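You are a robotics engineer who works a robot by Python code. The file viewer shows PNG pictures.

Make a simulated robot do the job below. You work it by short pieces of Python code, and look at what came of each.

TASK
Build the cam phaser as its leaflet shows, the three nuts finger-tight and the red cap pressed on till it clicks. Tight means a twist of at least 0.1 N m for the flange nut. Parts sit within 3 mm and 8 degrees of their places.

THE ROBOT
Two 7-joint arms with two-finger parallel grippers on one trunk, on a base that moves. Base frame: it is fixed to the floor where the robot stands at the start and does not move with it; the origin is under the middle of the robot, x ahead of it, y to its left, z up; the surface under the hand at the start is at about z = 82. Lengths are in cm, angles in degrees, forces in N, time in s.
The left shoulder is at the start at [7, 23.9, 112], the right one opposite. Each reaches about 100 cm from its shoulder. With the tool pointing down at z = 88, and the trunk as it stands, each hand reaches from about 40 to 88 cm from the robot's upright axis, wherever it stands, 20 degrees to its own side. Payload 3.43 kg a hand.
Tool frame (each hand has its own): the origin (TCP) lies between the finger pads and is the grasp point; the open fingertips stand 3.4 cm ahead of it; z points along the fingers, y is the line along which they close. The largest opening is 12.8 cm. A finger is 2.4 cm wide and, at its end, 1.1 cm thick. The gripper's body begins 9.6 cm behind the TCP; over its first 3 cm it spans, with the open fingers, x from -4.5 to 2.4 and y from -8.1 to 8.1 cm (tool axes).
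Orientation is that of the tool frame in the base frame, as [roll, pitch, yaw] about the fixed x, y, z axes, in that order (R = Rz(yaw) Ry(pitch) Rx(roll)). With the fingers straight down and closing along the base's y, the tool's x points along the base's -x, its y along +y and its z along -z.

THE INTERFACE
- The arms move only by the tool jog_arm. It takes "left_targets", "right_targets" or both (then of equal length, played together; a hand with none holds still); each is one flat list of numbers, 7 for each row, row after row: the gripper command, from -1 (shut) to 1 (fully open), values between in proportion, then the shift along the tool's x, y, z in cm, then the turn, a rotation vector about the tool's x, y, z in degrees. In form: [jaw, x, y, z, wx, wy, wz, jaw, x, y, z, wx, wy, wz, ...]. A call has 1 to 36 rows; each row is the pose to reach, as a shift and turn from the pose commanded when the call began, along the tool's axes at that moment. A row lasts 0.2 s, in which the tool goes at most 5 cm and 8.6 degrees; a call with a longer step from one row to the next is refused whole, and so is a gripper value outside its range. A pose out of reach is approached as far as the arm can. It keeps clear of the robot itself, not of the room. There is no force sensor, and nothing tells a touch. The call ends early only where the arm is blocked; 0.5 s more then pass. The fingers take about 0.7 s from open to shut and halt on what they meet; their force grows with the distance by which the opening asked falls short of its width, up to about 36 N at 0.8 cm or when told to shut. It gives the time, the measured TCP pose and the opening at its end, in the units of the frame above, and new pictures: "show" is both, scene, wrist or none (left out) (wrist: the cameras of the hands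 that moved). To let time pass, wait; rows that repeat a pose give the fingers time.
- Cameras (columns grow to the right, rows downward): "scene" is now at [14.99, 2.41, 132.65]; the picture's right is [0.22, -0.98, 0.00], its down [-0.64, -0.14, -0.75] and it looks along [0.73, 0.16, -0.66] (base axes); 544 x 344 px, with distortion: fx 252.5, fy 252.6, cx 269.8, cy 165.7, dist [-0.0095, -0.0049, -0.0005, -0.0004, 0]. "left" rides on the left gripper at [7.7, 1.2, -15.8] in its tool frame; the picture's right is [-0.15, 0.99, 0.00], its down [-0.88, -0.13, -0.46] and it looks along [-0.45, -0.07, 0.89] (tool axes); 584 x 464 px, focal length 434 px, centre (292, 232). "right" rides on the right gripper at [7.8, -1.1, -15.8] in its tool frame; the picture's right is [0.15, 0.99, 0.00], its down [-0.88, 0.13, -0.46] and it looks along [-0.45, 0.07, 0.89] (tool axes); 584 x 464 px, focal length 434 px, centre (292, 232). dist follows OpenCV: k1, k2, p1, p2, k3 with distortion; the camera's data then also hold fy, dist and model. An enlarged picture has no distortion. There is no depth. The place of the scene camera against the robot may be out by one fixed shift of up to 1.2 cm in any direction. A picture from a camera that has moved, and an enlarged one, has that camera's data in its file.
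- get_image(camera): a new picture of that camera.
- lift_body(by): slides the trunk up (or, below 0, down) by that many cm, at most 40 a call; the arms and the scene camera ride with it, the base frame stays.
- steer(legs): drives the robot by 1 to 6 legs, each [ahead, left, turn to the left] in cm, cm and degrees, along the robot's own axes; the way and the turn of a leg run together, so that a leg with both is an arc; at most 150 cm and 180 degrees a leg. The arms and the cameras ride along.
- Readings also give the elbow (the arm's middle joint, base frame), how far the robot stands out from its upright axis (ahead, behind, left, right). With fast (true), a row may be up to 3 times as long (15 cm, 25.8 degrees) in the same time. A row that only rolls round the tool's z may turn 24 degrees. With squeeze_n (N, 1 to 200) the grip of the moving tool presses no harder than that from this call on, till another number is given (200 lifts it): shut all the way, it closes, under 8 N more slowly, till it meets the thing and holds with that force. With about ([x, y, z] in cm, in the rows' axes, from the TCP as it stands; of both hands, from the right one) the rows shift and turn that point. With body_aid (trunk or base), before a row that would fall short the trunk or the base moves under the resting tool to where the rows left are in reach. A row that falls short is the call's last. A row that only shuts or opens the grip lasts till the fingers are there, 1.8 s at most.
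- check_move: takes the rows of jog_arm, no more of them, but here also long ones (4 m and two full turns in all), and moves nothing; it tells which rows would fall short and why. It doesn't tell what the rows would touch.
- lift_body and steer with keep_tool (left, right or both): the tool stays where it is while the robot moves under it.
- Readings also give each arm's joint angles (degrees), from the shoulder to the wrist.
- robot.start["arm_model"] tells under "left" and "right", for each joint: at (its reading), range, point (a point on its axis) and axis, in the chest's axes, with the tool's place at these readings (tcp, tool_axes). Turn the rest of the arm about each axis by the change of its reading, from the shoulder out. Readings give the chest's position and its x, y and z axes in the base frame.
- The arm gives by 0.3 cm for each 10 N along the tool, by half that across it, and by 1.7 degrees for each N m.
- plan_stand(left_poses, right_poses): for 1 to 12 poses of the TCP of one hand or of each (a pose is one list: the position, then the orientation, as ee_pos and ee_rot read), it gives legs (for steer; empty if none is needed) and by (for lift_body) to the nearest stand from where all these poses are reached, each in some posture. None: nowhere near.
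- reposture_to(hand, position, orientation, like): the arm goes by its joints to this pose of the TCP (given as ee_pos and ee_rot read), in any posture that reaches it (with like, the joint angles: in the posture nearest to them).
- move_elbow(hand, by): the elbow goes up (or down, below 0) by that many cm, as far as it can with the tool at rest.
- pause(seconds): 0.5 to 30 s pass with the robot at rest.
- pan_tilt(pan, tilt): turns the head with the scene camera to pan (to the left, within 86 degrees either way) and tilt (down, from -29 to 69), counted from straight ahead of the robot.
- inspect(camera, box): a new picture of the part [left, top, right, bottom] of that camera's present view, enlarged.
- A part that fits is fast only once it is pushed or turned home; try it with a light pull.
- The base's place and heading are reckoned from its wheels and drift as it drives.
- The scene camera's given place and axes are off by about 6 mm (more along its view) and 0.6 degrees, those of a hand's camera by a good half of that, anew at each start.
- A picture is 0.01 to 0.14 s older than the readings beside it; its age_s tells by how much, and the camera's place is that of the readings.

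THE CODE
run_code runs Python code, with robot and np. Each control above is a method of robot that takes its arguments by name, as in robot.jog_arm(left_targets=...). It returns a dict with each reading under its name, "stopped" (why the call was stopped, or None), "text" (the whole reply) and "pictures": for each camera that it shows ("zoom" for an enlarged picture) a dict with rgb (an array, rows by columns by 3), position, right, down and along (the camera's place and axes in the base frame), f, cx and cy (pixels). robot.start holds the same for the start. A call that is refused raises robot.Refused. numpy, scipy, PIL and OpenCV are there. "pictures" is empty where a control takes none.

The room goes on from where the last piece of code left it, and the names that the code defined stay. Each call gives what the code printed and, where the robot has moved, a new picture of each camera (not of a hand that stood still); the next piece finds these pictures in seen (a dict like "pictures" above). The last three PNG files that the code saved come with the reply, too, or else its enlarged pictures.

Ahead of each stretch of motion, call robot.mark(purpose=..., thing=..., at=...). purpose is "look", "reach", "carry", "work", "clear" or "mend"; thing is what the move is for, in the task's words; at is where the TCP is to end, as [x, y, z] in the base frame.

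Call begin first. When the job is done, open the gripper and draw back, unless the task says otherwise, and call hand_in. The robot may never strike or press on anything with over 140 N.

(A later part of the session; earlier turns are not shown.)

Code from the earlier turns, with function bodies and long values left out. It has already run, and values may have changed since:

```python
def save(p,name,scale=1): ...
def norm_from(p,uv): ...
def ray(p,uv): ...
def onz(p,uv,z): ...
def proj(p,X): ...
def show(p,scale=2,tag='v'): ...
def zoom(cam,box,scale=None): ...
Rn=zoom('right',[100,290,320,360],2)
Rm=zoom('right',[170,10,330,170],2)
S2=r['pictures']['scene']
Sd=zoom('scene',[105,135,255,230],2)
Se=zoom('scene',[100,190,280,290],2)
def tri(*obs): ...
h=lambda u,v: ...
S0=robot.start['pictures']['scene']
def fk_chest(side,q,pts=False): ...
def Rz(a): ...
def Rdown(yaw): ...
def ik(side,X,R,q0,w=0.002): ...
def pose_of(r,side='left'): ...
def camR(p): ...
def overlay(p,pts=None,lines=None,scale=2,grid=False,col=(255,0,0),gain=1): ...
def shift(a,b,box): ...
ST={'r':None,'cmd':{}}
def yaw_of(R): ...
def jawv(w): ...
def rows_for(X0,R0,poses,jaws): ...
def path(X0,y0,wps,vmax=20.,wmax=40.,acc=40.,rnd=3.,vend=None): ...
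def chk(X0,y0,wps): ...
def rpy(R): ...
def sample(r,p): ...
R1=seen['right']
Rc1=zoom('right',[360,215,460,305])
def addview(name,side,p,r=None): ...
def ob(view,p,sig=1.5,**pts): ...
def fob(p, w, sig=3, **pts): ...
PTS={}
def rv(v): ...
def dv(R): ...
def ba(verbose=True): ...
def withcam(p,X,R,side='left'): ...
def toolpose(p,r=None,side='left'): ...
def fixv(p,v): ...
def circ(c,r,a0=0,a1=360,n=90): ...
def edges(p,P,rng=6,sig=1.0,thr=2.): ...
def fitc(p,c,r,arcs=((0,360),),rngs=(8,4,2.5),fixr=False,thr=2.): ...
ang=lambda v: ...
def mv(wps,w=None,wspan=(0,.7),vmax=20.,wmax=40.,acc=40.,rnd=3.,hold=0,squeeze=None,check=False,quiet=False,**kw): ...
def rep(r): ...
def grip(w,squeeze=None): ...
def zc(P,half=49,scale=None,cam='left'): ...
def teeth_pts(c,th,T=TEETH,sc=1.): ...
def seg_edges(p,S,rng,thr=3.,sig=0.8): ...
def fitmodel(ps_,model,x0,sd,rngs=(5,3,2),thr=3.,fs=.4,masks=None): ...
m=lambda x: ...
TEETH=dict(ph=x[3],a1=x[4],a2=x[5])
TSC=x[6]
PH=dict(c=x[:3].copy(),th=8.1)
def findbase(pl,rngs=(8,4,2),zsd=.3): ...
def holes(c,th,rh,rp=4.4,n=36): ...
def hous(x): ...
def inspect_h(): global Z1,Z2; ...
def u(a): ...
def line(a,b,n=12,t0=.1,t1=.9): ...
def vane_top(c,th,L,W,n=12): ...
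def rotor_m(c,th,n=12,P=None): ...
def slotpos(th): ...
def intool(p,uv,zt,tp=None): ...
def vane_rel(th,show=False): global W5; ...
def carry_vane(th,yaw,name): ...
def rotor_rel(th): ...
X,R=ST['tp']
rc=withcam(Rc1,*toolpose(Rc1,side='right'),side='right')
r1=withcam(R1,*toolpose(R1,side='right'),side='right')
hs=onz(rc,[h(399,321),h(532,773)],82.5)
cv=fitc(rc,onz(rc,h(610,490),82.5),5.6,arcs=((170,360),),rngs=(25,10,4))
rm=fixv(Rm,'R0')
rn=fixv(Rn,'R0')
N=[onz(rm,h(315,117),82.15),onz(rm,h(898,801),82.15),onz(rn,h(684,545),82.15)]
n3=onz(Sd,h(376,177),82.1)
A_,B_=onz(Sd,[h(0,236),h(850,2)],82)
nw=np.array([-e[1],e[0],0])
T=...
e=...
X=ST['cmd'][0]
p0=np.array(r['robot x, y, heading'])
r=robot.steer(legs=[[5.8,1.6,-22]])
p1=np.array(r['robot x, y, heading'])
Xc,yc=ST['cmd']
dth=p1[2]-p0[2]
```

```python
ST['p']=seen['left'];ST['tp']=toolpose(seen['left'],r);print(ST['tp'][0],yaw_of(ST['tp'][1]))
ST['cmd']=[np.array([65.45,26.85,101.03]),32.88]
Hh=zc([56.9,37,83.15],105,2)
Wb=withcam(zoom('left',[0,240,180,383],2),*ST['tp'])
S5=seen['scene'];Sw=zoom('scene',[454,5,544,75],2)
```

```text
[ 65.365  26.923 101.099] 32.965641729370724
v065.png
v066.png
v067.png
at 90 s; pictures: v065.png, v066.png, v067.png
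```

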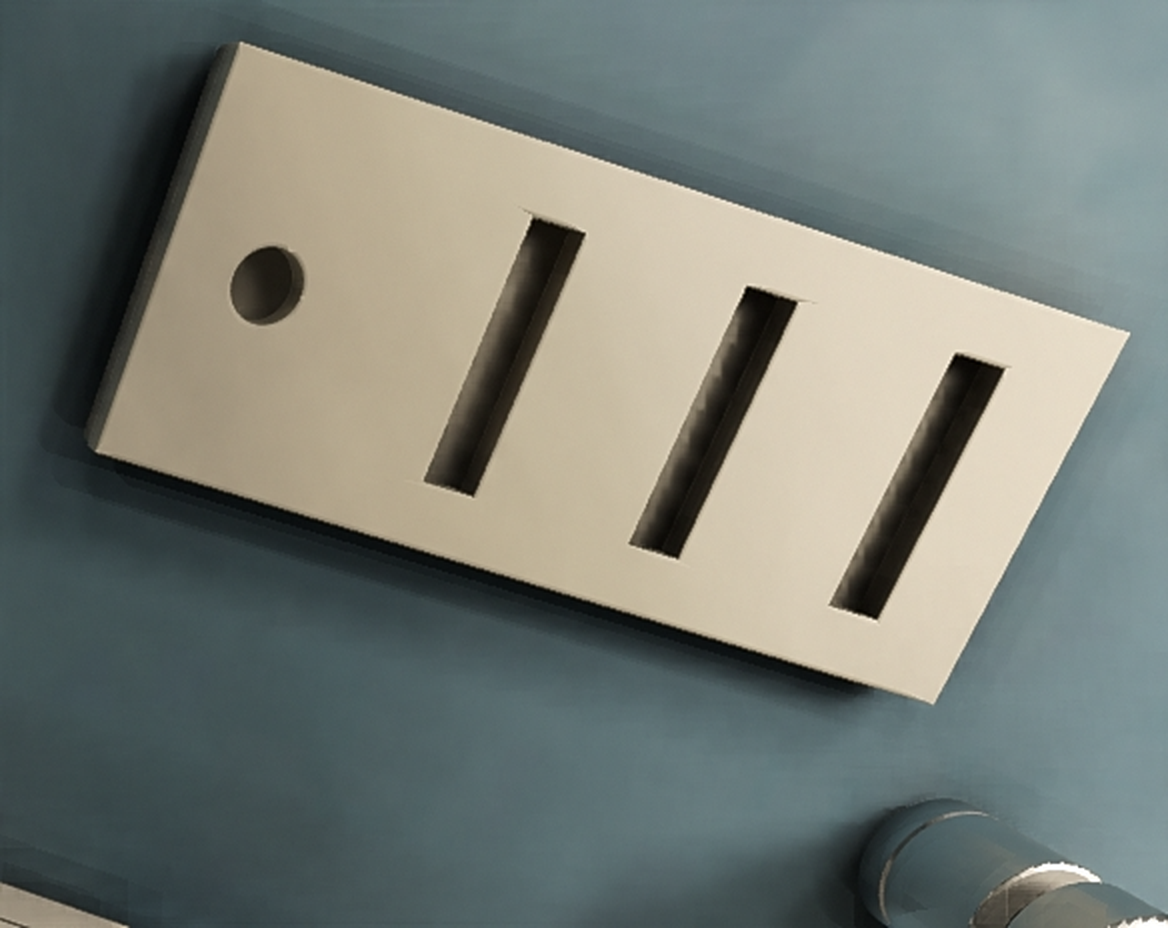

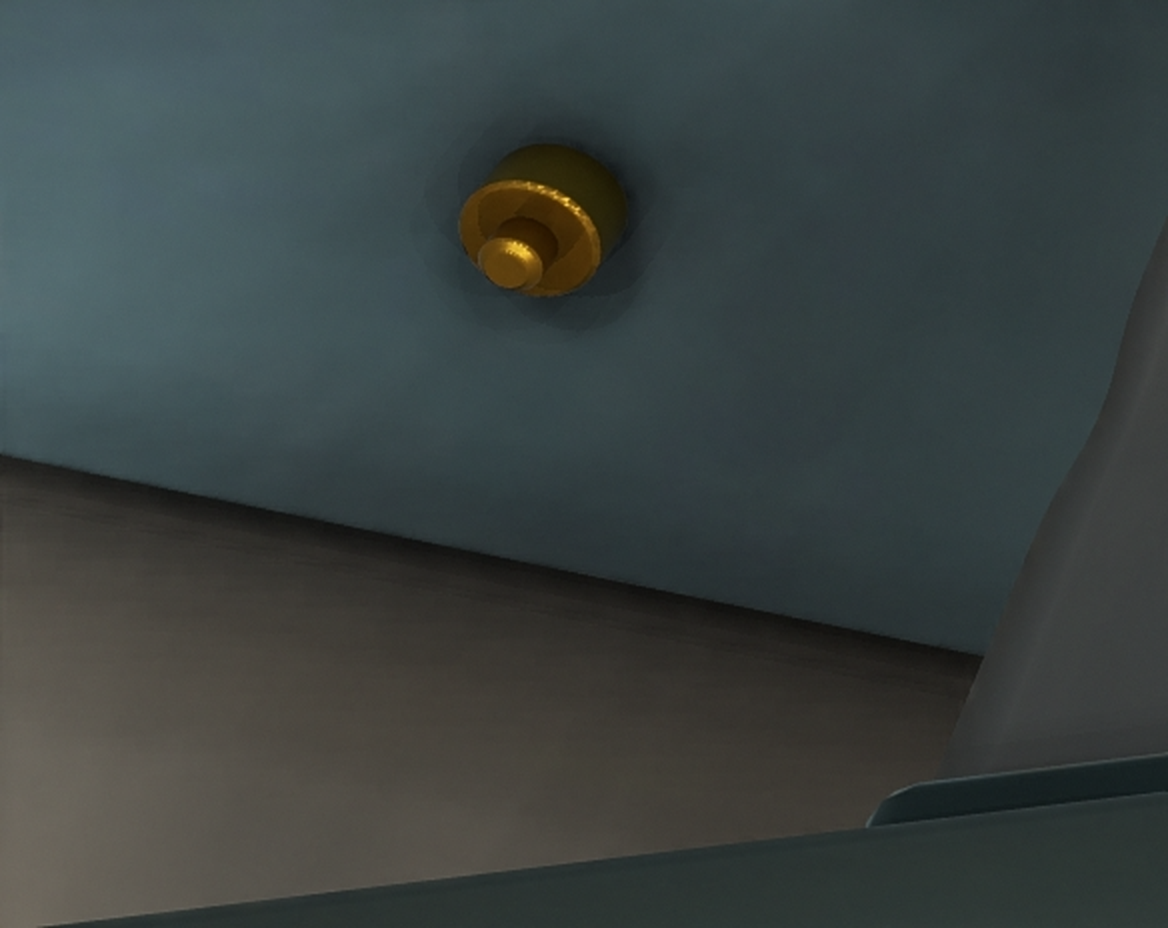

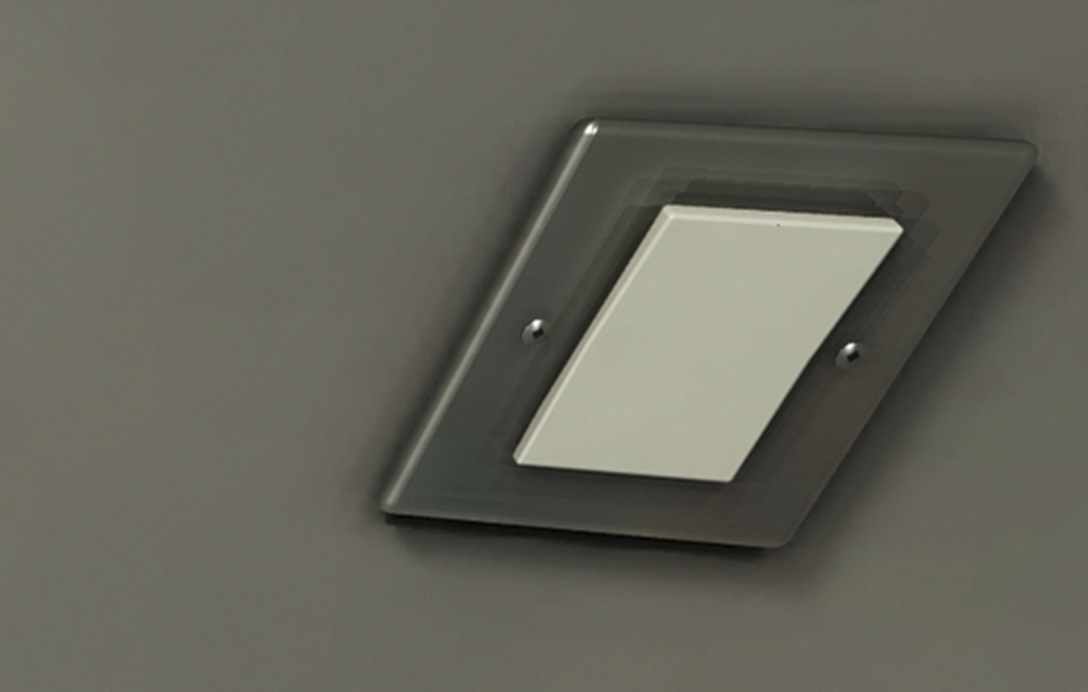

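```python
Hn=onz(Hh,[h(240,42),h(96,452),h(934,704),h(1130,333)],83.14);Ho=np.array([PTS[k] for k in('H1','H2','H3','H4')]);print(Hn-Ho)
DR=(Hn-Ho).mean(0);DR[2]=0
A_,B_=onz(Wb,[h(0,455),h(984,657)],81.95);e=(B_-A_)/np.linalg.norm(B_-A_);nw=u(8.1);print(A_,B_,ang(e),'nut3 to edge',(A_-N[2])@nw,(B_-N[2])@nw,'brass',onz(Wb,h(510,266),83.6),onz(rn,h(1005,492),83.6))
cvp=np.array([70.0,-32.87,83.8])+DR
yw=-10;tg=cvp+[0,0,3.4+1.0]
wp=[([64,15,101.5],25),([68,-31,99],yw),([tg[0],tg[1],95],yw),(tg+[0,0,1],yw,10),(tg,yw,3)]
print(mv(wp,check=True,w=5.6,rnd=5,vmax=24))
```

```text
[[-0.166  0.222 -0.002]
 [-0.146  0.258 -0.001]
 [-0.224  0.294 -0.002]
 [-0.232  0.268  0.002]]
[94.25   8.419 81.95 ] [92.051 23.161 81.95 ] 98.48348927005124 nut3 to edge 3.8824158521699124 3.782656145605701 brass [86.275 15.212 83.6  ] [86.18  14.888 83.6  ]
(20, 'every row is in reach')
at 90 s; pictures: scene
```

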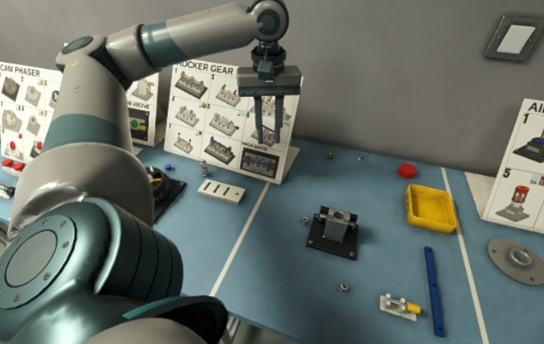

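```python
def drift(P): return Rz(.31)@(np.array(P)-[5,0,0])+[5,0,0]+[0.01,-.02,0]
print(drift(Ho.mean(0))-Hn.mean(0))
PH['c']=drift(PH['c']);PH['th']=8.41
cvp=drift([70.0,-32.87,83.8]);yw=-25;tg=cvp+[0,0,3.4+.9]
wp=[([64,15,101.5],22),([tg[0]-1,tg[1]+3,99.5],yw+3),([tg[0],tg[1],94],yw),(tg+[0,0,1],yw,10),(tg,yw,3)]
robot.mark(purpose='reach',thing='cover',at=[float(tg[0]),float(tg[1]),86.1])
r=mv(wp,w=5.4,rnd=5,vmax=24)
C1=zc(cvp+[-.5,0,-1],150,2)
```

```text
[ 0.001 -0.     0.001]
t=94.9 cmd [ 70.187 -32.538  88.1  ] -25.0 | ee [ 70.15 -32.58  88.11] tilt [0.167 0.363] yaw -24.7 w 5.39 q [90.8, -1.5, -94.0, 54.1, 92.7, -87.3, 53.1] elbow [59.45, -0.48, 113.3] | tool [ 70.169 -32.631  88.108]
v068.png
at 95 s; pictures: scene, left, v068.png
```

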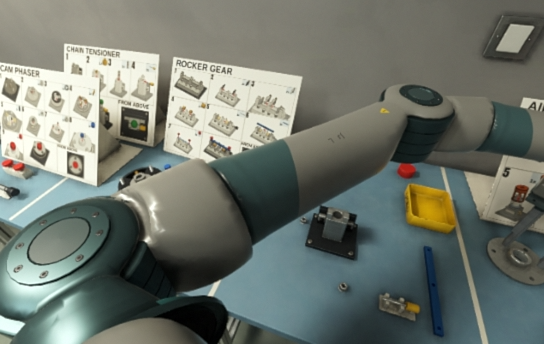

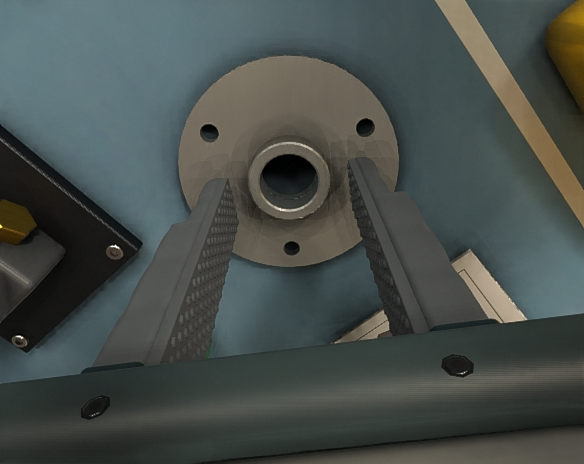

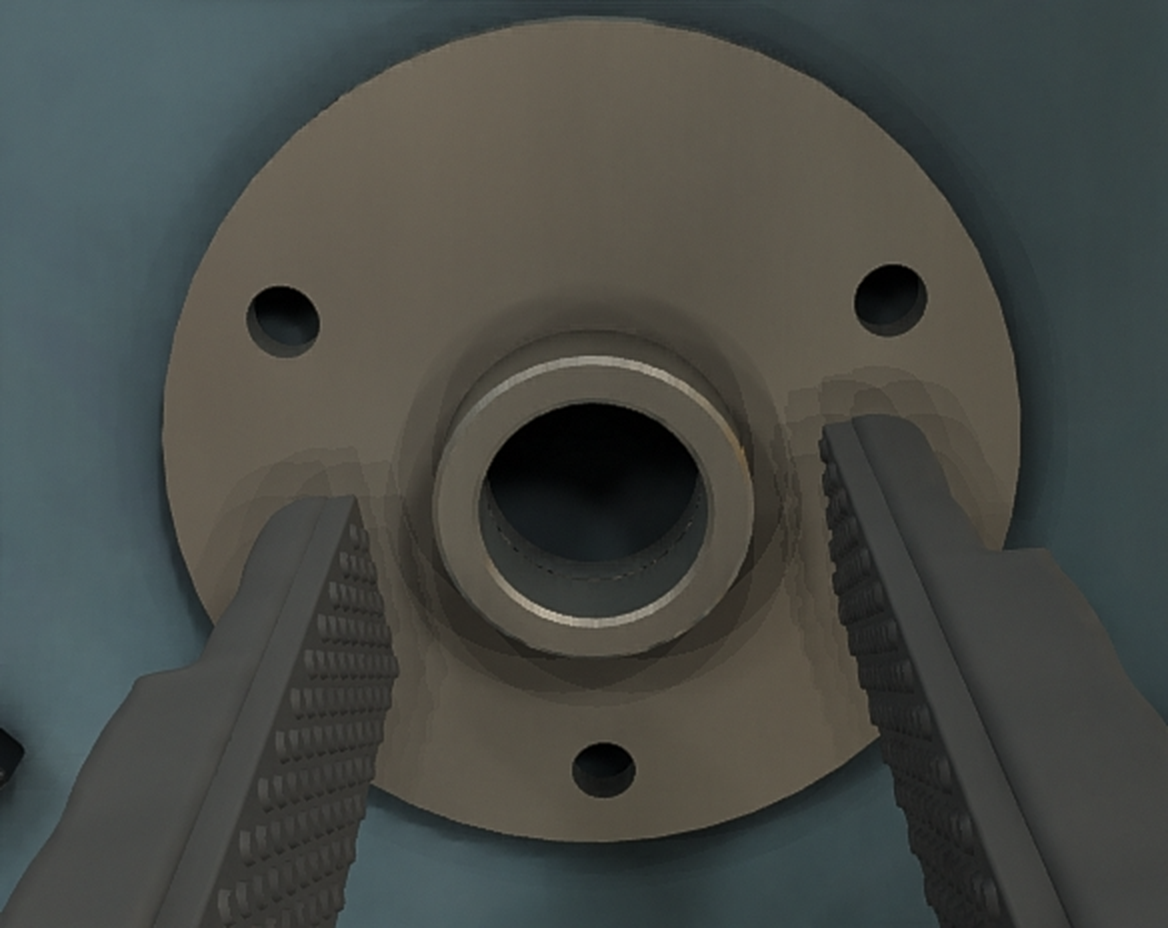

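```python
def cover_m(x): return holes(x[:3],x[3],x[4])
c0=onz(C1,[h(283,321),h(891,300),h(604,769)],82.55).mean(0)
x,q=fitmodel([C1],cover_m,np.r_[c0,-31.5,.445],[1,1,.5,5,.2],(6,3,2),thr=1.5);print(x,q);CV=x
for z in(1.1,1.2,1.3,1.4): print(z,[ (f[0]-x[:3],round(f[1],3)) for f in (fitc(C1,x[:3]+[0,0,z],1.45,rngs=(3,2)),fitc(C1,x[:3]+[0,0,z-.05],2.0,arcs=((-120,60),),rngs=(4,2)))])
print('plate bottom',[fitc(C1,x[:3]+4.4*u(x[3])-[0,0,t],.445,arcs=((-90,30),),fixr=True,rngs=(2,2))[0]-x[:3]-4.4*u(x[3]) for t in(.45,.55,.65)])
X,R=ST['tp'];tip=X+R@[0,0,3.4];d=x[:3]+[0,0,.22]-tip;print(d)
tg=ST['cmd'][0]+d*[.8,.8,1]
r=mv([(tg,yw)],vmax=5,w=4.9)
r=grip(0)
C2=zc(x[:3]+[-.5,0,0],160)
X,R=ST['tp'];x,q=fitmodel([C2],cover_m,CV,[1,1,.5,5,.001],(8,4,2),thr=1.5);HT=R.T@(x[:3]-X);HA=x[3]-yaw_of(R);print(x,q,HT,HA)
overlay(C2,None,list(cover_m(x)))
```

```text
[ 69.983 -32.597  82.559 -31.518   0.453] (108, 108, 0.02)
1.1 [(array([ 0.072, -0.046,  1.1  ]), np.float64(1.437)), (array([ 0.068, -0.035,  1.05 ]), np.float64(2.027))]
1.2 [(array([ 0.041, -0.025,  1.2  ]), np.float64(1.43)), (array([ 0.035, -0.013,  1.15 ]), np.float64(2.019))]
1.3 [(array([ 0.009, -0.005,  1.3  ]), np.float64(1.423)), (array([0.005, 0.007, 1.25 ]), np.float64(2.007))]
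1.4 [(array([-0.023,  0.015,  1.4  ]), np.float64(1.416)), (array([-0.027,  0.027,  1.35 ]), np.float64(1.998))]
plate bottom [array([ 0.  , -0.  , -0.45]), array([-0.02 ,  0.014, -0.55 ]), array([ 0.027, -0.016, -0.65 ])]
[-0.199  0.008 -1.929]
t=96.1 cmd [ 70.027 -32.531  86.171] -25.0 | ee [ 69.99 -32.45  86.08] tilt [0.255 0.543] yaw -25.1 w 4.89 q [90.2, -1.5, -96.3, 54.4, 93.5, -85.2, 52.8] elbow [59.34, -0.18, 112.97] | tool [ 70.021 -32.461  86.154]
t=96.8 cmd [ 70.027 -32.531  86.171] -25.0 | ee [ 69.98 -32.42  86.08] tilt [0.128 0.271] yaw -25.2 w 3.88 q [90.2, -1.2, -96.2, 54.8, 93.4, -85.1, 53.0] elbow [59.33, -0.05, 112.77] | tool [ 69.954 -32.449  86.063]
[ 69.976 -32.432  82.539 -31.45    0.453] (108, 108, 0.03) [-0.009 -0.007  3.524] -6.2917244723783625
at 97 s; pictures: scene, left, v069.png
```

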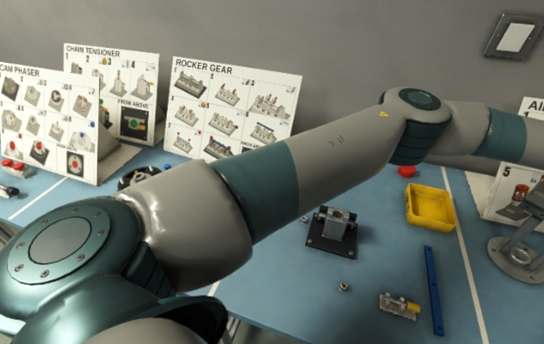

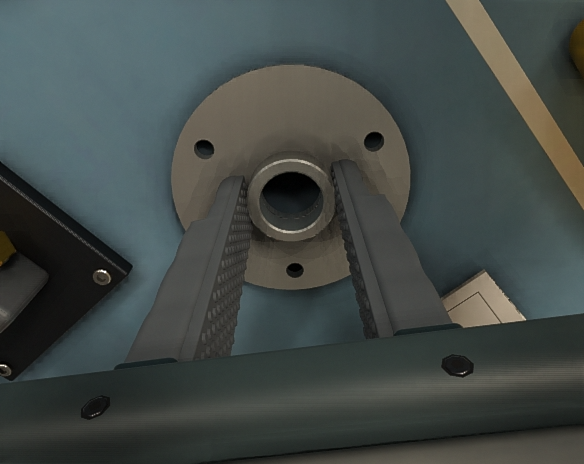

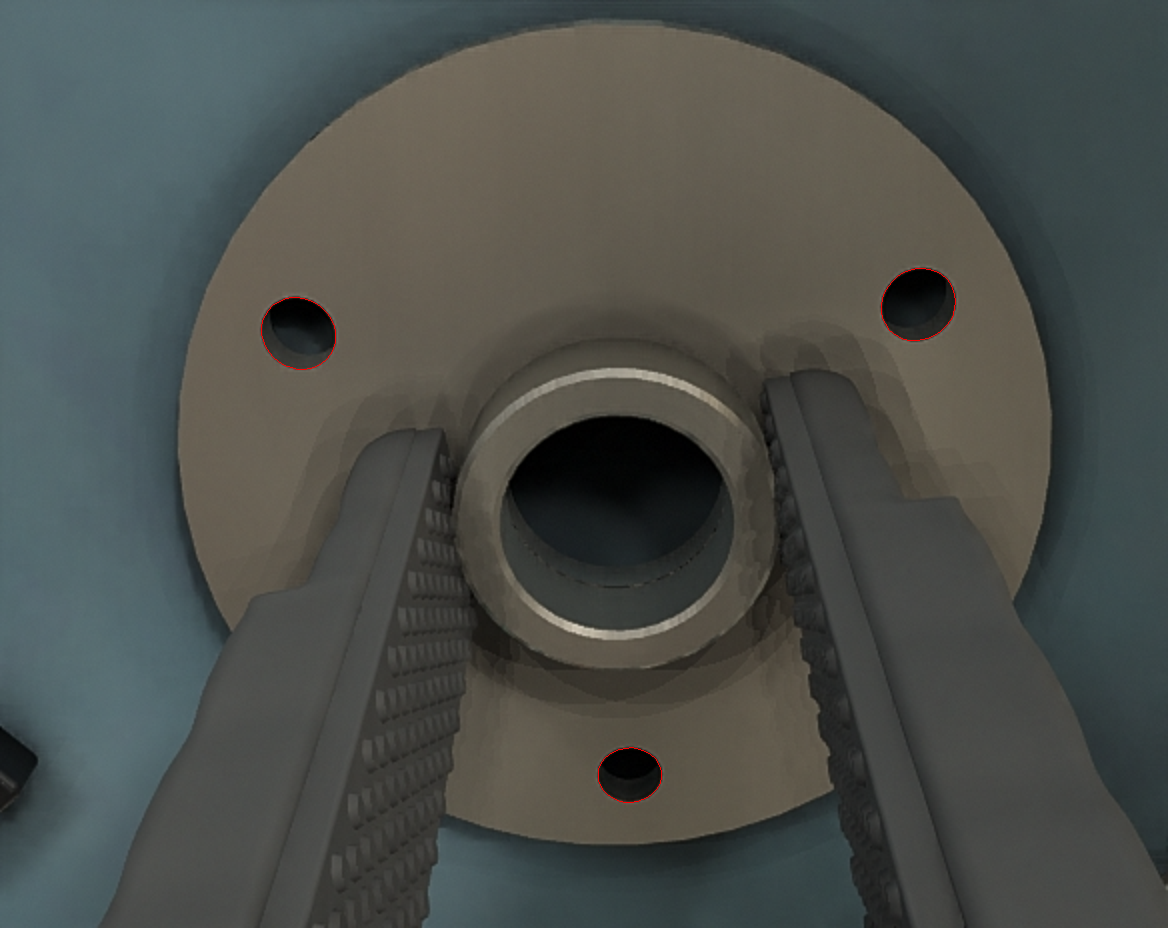

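```python
yw=PH['th']-HA;tg=PH['c']+[0,0,3.88+.35+.5]-Rdown(yw)@HT;print(tg,yw)
X=ST['cmd'][0]
wp=[([X[0],X[1],93],-25,10),([X[0]-1,X[1]+3,99],-23),([61,20,99.5],0),([tg[0],tg[1],98.5],yw),(tg+[0,0,1.],yw,7),(tg,yw,1.5)]
print(mv(wp,check=True,rnd=6,vmax=24))
robot.mark(purpose='carry',thing='cover',at=[float(tg[0]),float(tg[1]),92.05])
r=mv(wp,rnd=6,vmax=24)
robot.mark(purpose='look',thing='cover over the studs',at=list(map(float,tg)))
S6=robot.pan_tilt(pan=74,tilt=40)['pictures']['scene']
def inspect_c(rngs=(14,8,4,2)):
    global Z1,Z2
    X,R=ST['tp'];c=X+R@HT
    Z1=zc(c+R@[1.0,0,0],180);Z2=zc(PH['c']+R@[4,0,0],130)
    x,q=fitmodel([Z1],cover_m,np.r_[c,yaw_of(R)+HA,CV[4]],[1,1,.5,5,.001],(5,3,2),thr=1.5)
    b,q2=findbase([Z1,Z2],rngs,zsd=.1);rel=x[:3]+R[:,2]*.5-b[:3]
    print('held',x[:4],q,'tool',R.T@(x[:3]-X),'base',b,q2,'rel',rel,x[3]-b[3],'true-cmd',X-b[:3]+PH['c']-ST['cmd'][0])
    return x,b,rel
x,b,rel=inspect_c()
overlay(Z1,None,list(cover_m(x))+list(teeth_pts(b[:3],b[3],TEETH,TSC))+[(l,(0,255,0)) for l in holes(b[:3]+[0,0,3.83],b[3],.3)],gain=1.3)
```

```text
[46.086 54.368 94.034] 14.701724472378363
(29, 'every row is in reach')
t=103.6 cmd [46.086 54.368 94.034] 14.7 | ee [45.96 54.5  93.98] tilt [-0.097 -0.026] yaw 14.8 w 3.88 q [81.4, 128.6, -79.3, 124.0, 96.7, -90.3, 32.9] elbow [12.99, 61.72, 116.99] | tool [45.934 54.531 94.035]
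held [45.944 54.531 90.5    8.577] (106, 108, 0.24) tool [-0.01  -0.012  3.535] base [46.006 54.516 85.779  8.443] (285, 309, 0.01) rel [-0.062  0.017  4.22 ] 0.13345289310974628 true-cmd [-0.062  0.01   0.001]
at 105 s; pictures: scene, left, v070.png
```

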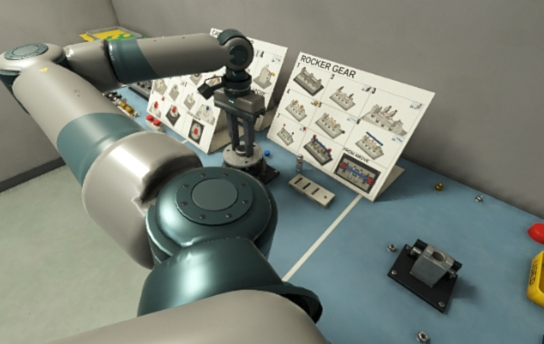

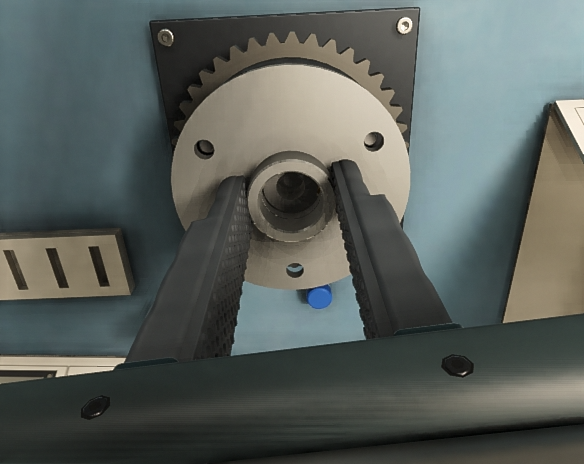

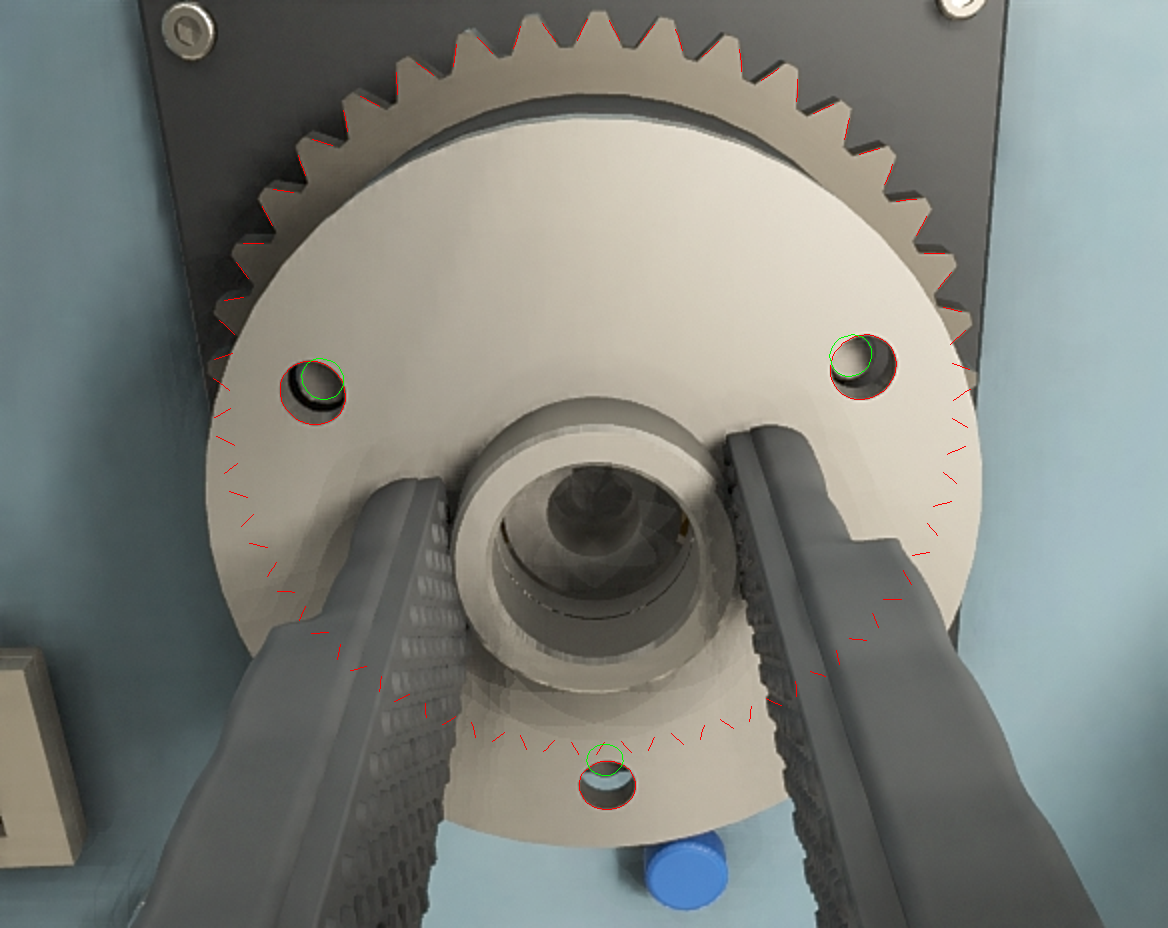

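```python
seat=ST['cmd'][0]-rel+[.025,.012,2.25];yw=ST['cmd'][1]-.1
robot.mark(purpose='carry',thing='cover',at=list(map(float,seat)))
r=mv([(seat+[0,0,1.88],yw,.5),(seat+[0,0,1.45],yw,.9),(seat+[0,0,1.0],yw,1.6)],vmax=2,rnd=.05)
x,b,rel=inspect_c()
```

```text
t=106.2 cmd [46.173 54.363 93.064] 14.6 | ee [46.06 54.37 92.99] tilt [-0.097 -0.026] yaw 14.8 w 3.88 q [81.4, 128.4, -80.9, 124.1, 95.7, -88.9, 32.9] elbow [12.82, 62.02, 117.02] | tool [46.137 54.459 93.032]
held [46.148 54.459 89.511  8.434] (96, 103, 0.23) tool [-0.006 -0.011  3.521] base [46.143 54.422 85.71   8.324] (308, 327, 0.0) rel [0.006 0.038 3.301] 0.1101373937697474 true-cmd [-0.083  0.038  0.038]
at 106 s; pictures: scene, left, 210_zoom.png, 211_zoom.png
```

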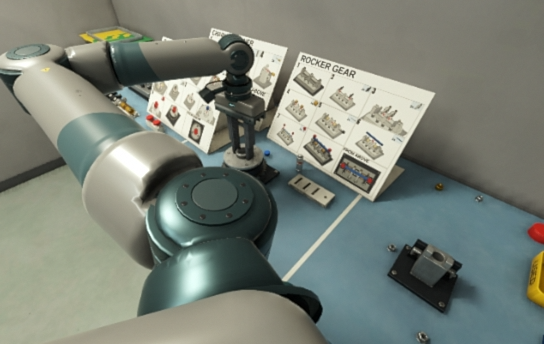

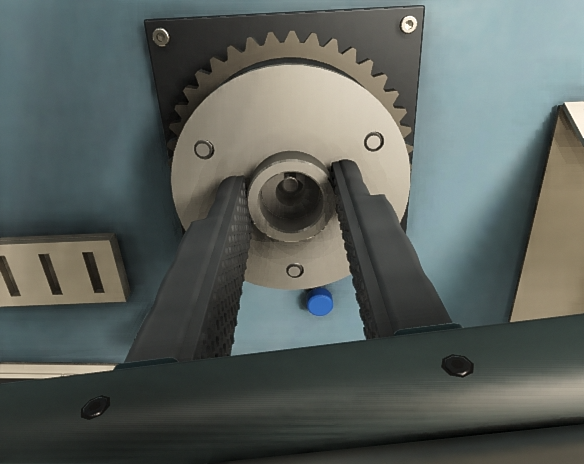

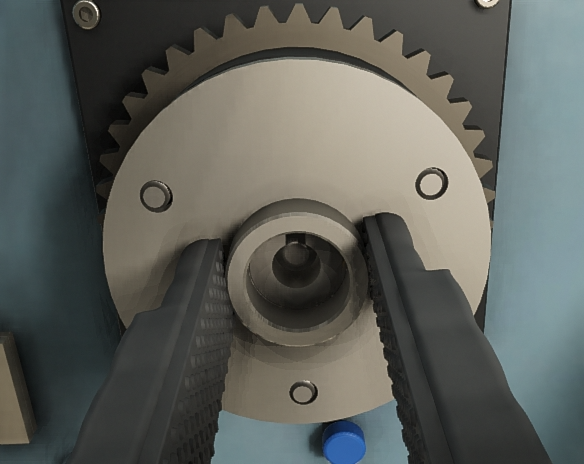

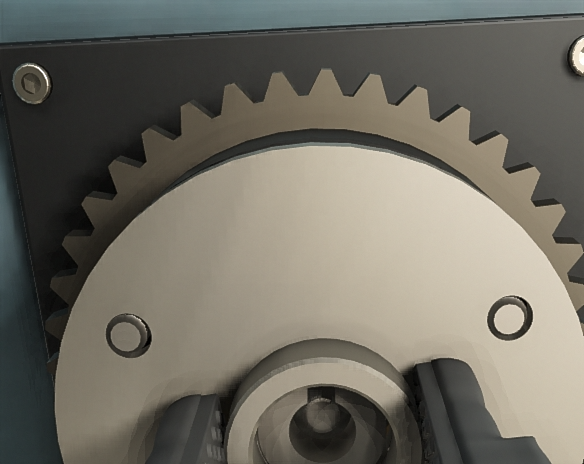

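```python
r=mv([(seat+[0,-.02,-.2],yw)],vmax=3)
X,R=ST['tp'];Z1=zc(X+R@HT+R@[1,0,0],180);Z2=zc(PH['c']+R@[4,0,0],130);b,q=findbase([Z1,Z2],zsd=.1);print(b,q,'cover top over sprocket',X+R@HT-b[:3])
Z=zoom('scene',[200,125,290,190],2)
robot.mark(purpose='clear',thing='cover',at=[46.2,54.4,97])
r=grip(4.9)
X,R=ST['tp'];Z1=zc(PH['c']+[0,0,2.7]+R@[1,0,0],180,2)
```

```text
t=107.1 cmd [46.173 54.343 91.864] 14.6 | ee [46.05 54.34 92.07] tilt [-0.051  0.193] yaw 14.7 w 3.88 q [82.9, 128.3, -83.5, 124.4, 94.0, -88.3, 33.2] elbow [13.04, 61.93, 116.59] | tool [46.093 54.428 92.093]
[46.113 54.443 85.767  8.387] (308, 331, 0.01) cover top over sprocket [-0.008 -0.006  2.802]
v071.png
t=107.7 cmd [46.173 54.343 91.864] 14.6 | ee [46.01 54.34 91.94] tilt [-0.025  0.097] yaw 14.7 w 4.89 q [82.9, 128.3, -83.6, 124.5, 94.0, -88.2, 33.1] elbow [13.04, 61.93, 116.59] | tool [46.063 54.348 91.946]
v072.png
at 108 s; pictures: scene, left, v071.png, v072.png
```

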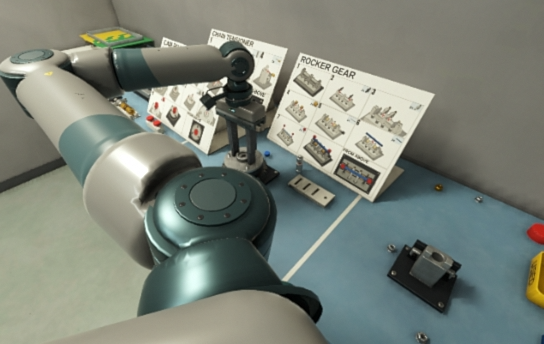

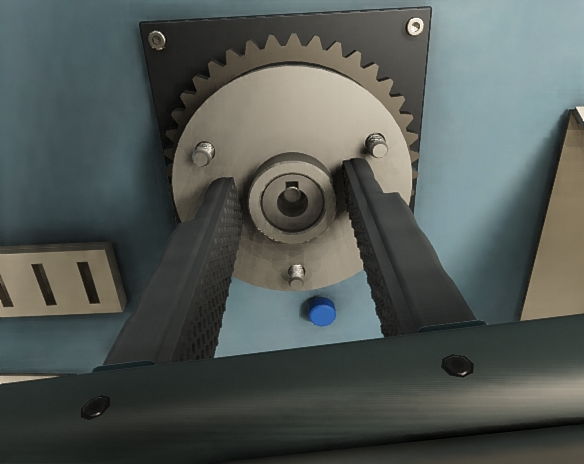

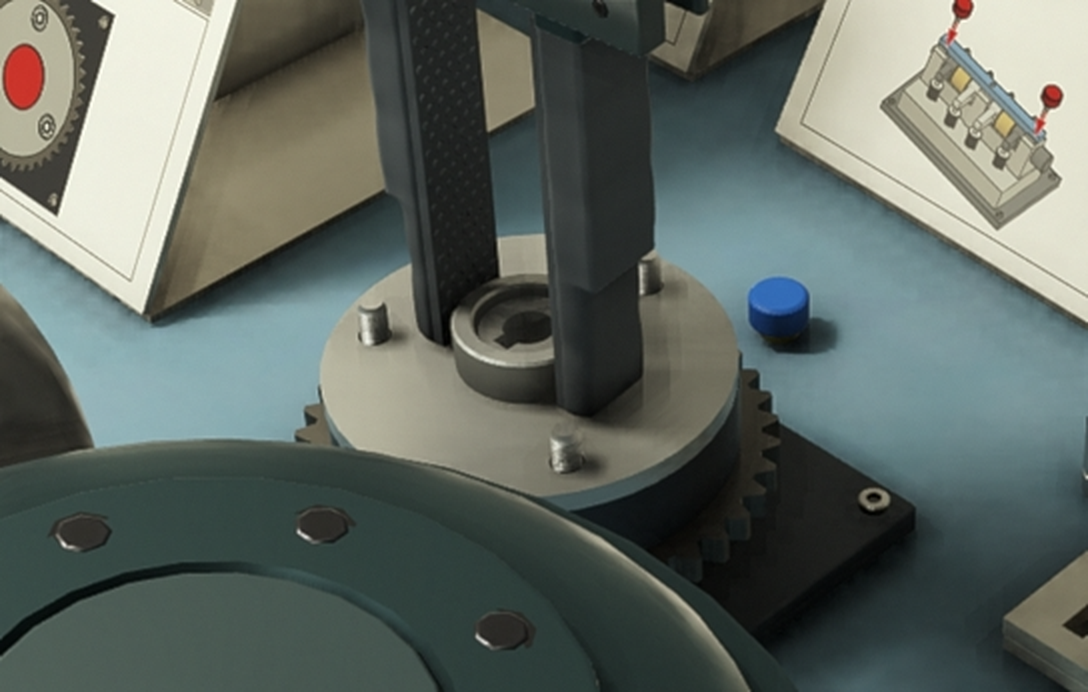

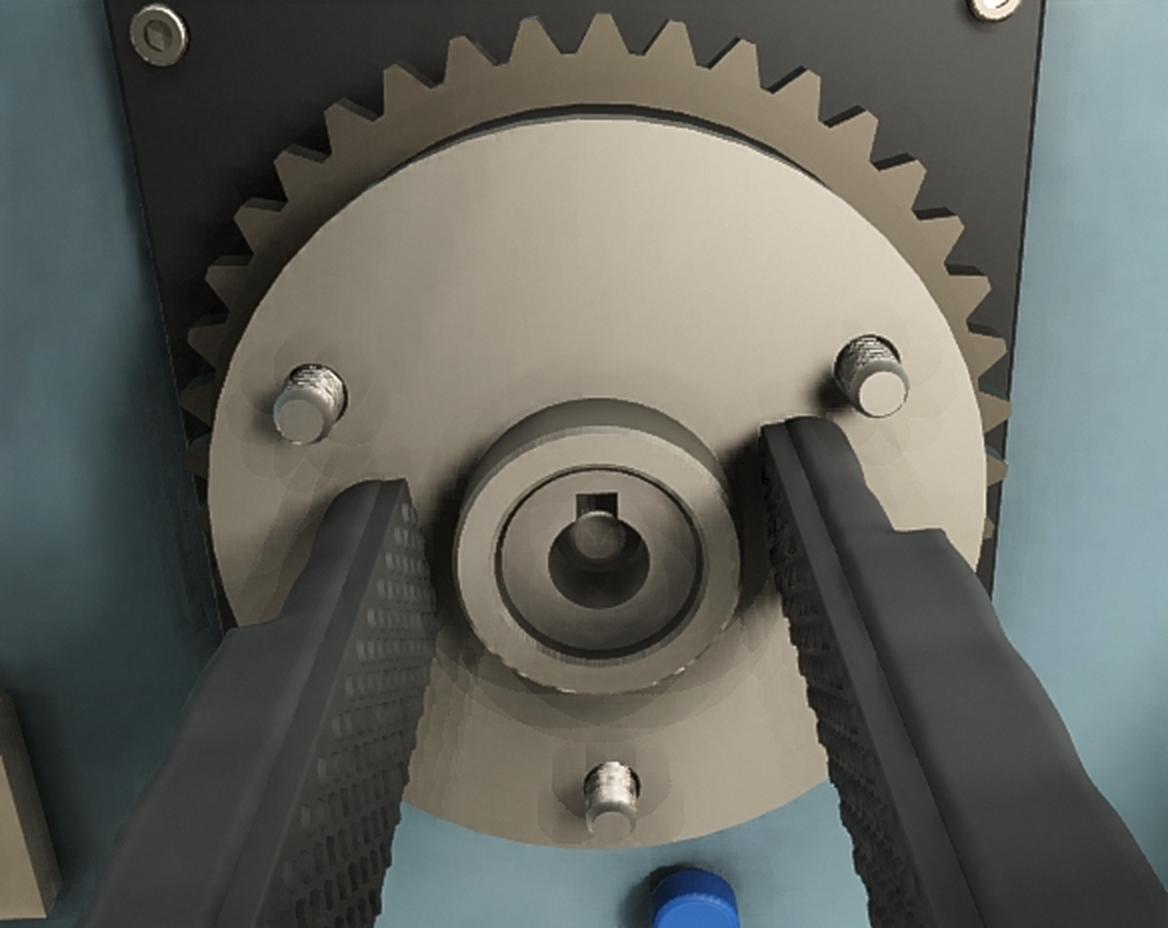

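```python
b,q=findbase([Z1,zc(PH['c']+R@[4,0,0],130)],zsd=.1)
for z in (2.7,2.8,2.9): print(z,(lambda f:(f[0]-b[:3],f[1]))(fitc(Z1,b[:3]+[0,0,z],5.6,arcs=((-60,-20),(30,70),(100,170),(210,280)),rngs=(3,2))))
print('studs',onz(Z1,[h(302,414),h(882,394),h(611,823)],b[2]+3.83)-b[:3]-np.array([4.4*u(b[3]+k) for k in(240,120,0)]))
n2=drift(N[1]);n1=drift(N[0]);n3=drift(N[2]);print(n1,n2,n3)
e=onz(rm,[h(808,490),h(811,900)],83.0);print('plate edge',e,(N[1]-e)@u(98.1))
print('hex2',[ang(v) for v in onz(rm,[h(890,846),h(927,828),h(864,826)],83)-onz(rm,h(897,811),83)])
print('hex1',[ang(v) for v in onz(rm,[h(298,158),h(335,148),h(346,113),h(318,80),h(280,88),h(268,124)],83)-onz(rm,h(307,118),83)])
print('back plate',tri((rm,h(745,888)),(Se,h(236,226))))
```

```text
2.7 (array([0.006, 0.005, 2.7  ]), np.float64(5.623759905232202))
2.8 (array([-0.033,  0.   ,  2.8  ]), np.float64(5.594193633494144))
2.9 (array([-0.075, -0.005,  2.9  ]), np.float64(5.564452141212144))
studs [[-0.069  0.002  3.83 ]
 [ 0.02   0.014  3.83 ]
 [-0.04  -0.008  3.83 ]]
[46.687 -0.123 82.15 ] [58.31  13.124 82.15 ] [90.668  6.315 82.15 ]
plate edge [[52.06  10.007 83.   ]
 [60.57  11.264 83.   ]] [1.931 1.886]
hex2 [np.float64(-2.2000649576361586), np.float64(68.21219044288256), np.float64(-56.795564101579416)]
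hex1 [np.float64(-10.68606633182676), np.float64(51.22558116627232), np.float64(104.72894831044194), np.float64(165.7514298104018), np.float64(-129.91814610518415), np.float64(-73.9892944736994)]
back plate (array([58.245,  9.555, 90.176]), [0.16, 0.16])
at 108 s; pictures: 220_zoom.png
```

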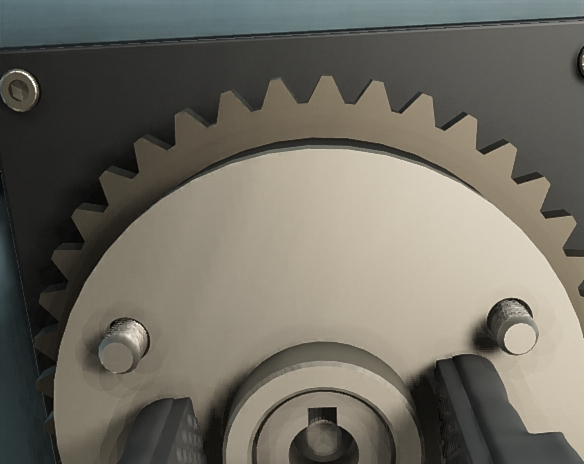

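```python
X=ST['cmd'][0];yw=-12;tg=np.r_[n1[:2],83.05+.7+3.4]
wp=[([X[0],X[1],97],14.6,12),([57,32,98.5],5),([56,8,98.5],-8),([tg[0]+.5,tg[1]-.3,97],yw),(tg+[0,0,1],yw,12),(tg,yw,2.5)]
print(mv(wp,check=True,rnd=5,vmax=24,w=2.3))
```

```text
(21, 'every row is in reach')
at 108 s; pictures: scene
```

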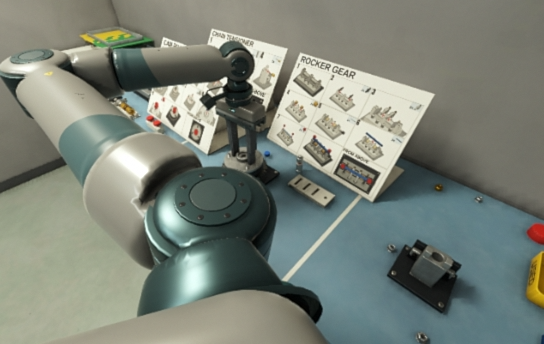

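```python
robot.mark(purpose='reach',thing='first flange nut',at=[float(tg[0]),float(tg[1]),85.7])
r=mv(wp,rnd=5,vmax=24,w=2.3,wspan=(.25,.7))
K1=zc(np.r_[n1[:2],82.6],49,2)
```

```text
t=112.8 cmd [46.687 -0.123 87.15 ] -12.0 | ee [46.67 -0.12 87.15] tilt [-0.057  0.216] yaw -11.9 w 2.32 q [79.6, 38.5, -82.7, 142.5, 85.6, -97.1, 113.5] elbow [63.27, 29.14, 106.92] | tool [46.665 -0.121 87.182]
v073.png
at 113 s; pictures: scene, left, v073.png
```

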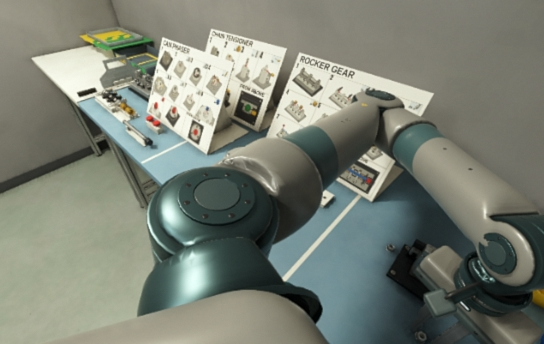

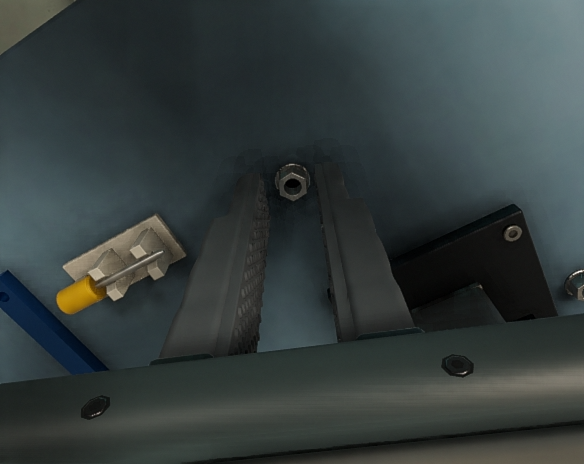

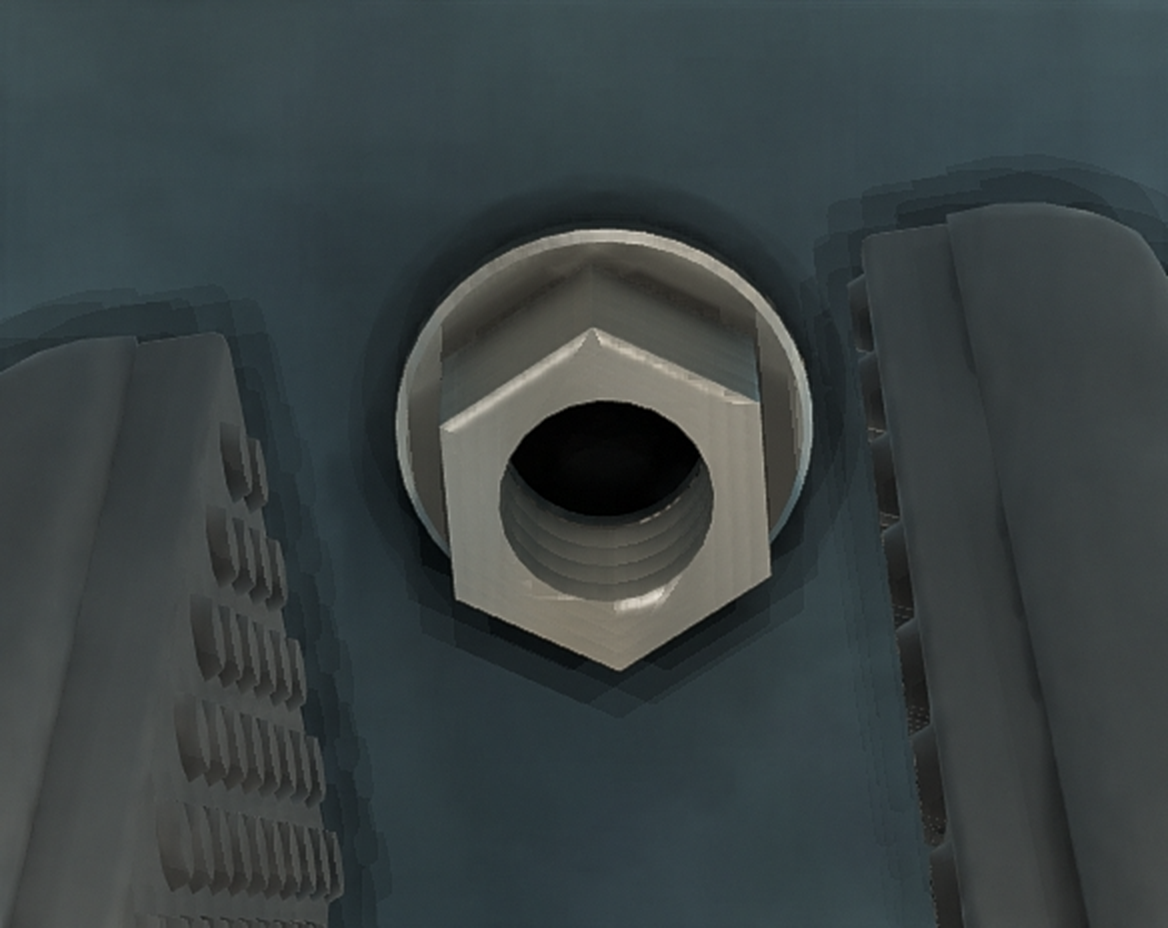

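```python
X,R=ST['tp']
hx=[h(594,328),h(759,402),h(771,576),h(621,671),h(456,599),h(441,432)]
for z in (83.0,83.1,83.2,83.3):
    P=onz(K1,hx,z);c=P.mean(0);f=fitc(K1,c,.44,rngs=(8,4,2));print(z,c,np.linalg.norm(P-c,axis=1).mean(),np.mean([(ang(v)+30)%60-30 for v in P-c]),f[:2])
for z in (82.0,82.1,82.2): print('flange',fitc(K1,onz(K1,h(605,425),z),.9,arcs=((60,280),),rngs=(14,5,2))[:2],'bore bottom',onz(K1,h(605,516),z))
```

```text
83.0 [46.737 -0.042 83.   ] 0.7465523582907782 -16.068414233288628 (array([46.734, -0.044, 83.   ]), np.float64(0.4350372893233323))
83.1 [46.7  -0.03 83.1 ] 0.7427716544510597 -16.068414233288458 (array([46.697, -0.031, 83.1  ]), np.float64(0.4328299403528987))
83.2 [46.664 -0.017 83.2  ] 0.738990950611341 -16.06841423328861 (array([46.661, -0.018, 83.2  ]), np.float64(0.4306213296971286))
83.3 [46.627 -0.004 83.3  ] 0.7352102467716232 -16.068414233288582 (array([46.624, -0.006, 83.3  ]), np.float64(0.42848463145772875))
flange (array([46.788, -0.063, 82.   ]), np.float64(0.8871831670707249)) bore bottom [47.156 -0.199 82.   ]
flange (array([46.753, -0.05 , 82.1  ]), np.float64(0.8827563278840708)) bore bottom [47.119 -0.186 82.1  ]
flange (array([46.718, -0.038, 82.2  ]), np.float64(0.8784368079779769)) bore bottom [47.082 -0.173 82.2  ]
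at 113 s; pictures: none, as the robot has not moved
```

```python
def nut_m(c,th,R=np.eye(3)):
    P=[.745*u(th+60*k) for k in range(7)]
    S=[line(P[k],P[k+1],12,.15,.85) for k in range(6)]+[circ([0,0,0],.433,a,a+90,12) for a in(0,90,180,270)]
    return np.array(S)@R.T+c
tip=X+R@[0,0,3.4];d=np.array([46.74,-.05,82.27])-tip;print(d)
yw=-16.1
r=mv([(ST['cmd'][0]+d,yw)],vmax=4,w=2.1)
r=grip(0)
X,R=ST['tp'];K2=zc(X+R@[0,0,3.],49)
def held_nut(K,zt=2.68,th0=0.):
    X,R=ST['tp'];c=X+R@[0,0,zt]
    f=fitc(K,c,.433,rngs=(20,10,4,2),fixr=False);return f,R.T@(f[0]-X)
f,NT=held_nut(K2,X[2]-83.0);print(f,NT)
overlay(K2,None,list(nut_m(f[0],yaw_of(R))))
```

```text
[ 0.07   0.052 -1.512]
t=113.9 cmd [46.758 -0.071 85.638] -16.1 | ee [46.73 -0.17 85.45] tilt [-0.014  0.316] yaw -15.9 w 2.11 q [77.9, 38.9, -84.1, 142.2, 82.8, -96.5, 108.6] elbow [62.9, 29.47, 106.08] | tool [46.736 -0.059 85.563]
t=114.4 cmd [46.758 -0.071 85.638] -16.1 | ee [46.76 -0.12 85.5 ] tilt [-0.11   0.343] yaw -15.9 w 1.22 q [77.9, 39.0, -84.1, 142.2, 82.9, -96.5, 108.5] elbow [62.75, 29.68, 106.21] | tool [46.739 -0.041 85.618]
(array([46.701, -0.003, 83.   ]), np.float64(0.433849648546092), 0.0018449559216489608, 120) [0.04  0.007 2.618]
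at 114 s; pictures: scene, left, v074.png
```

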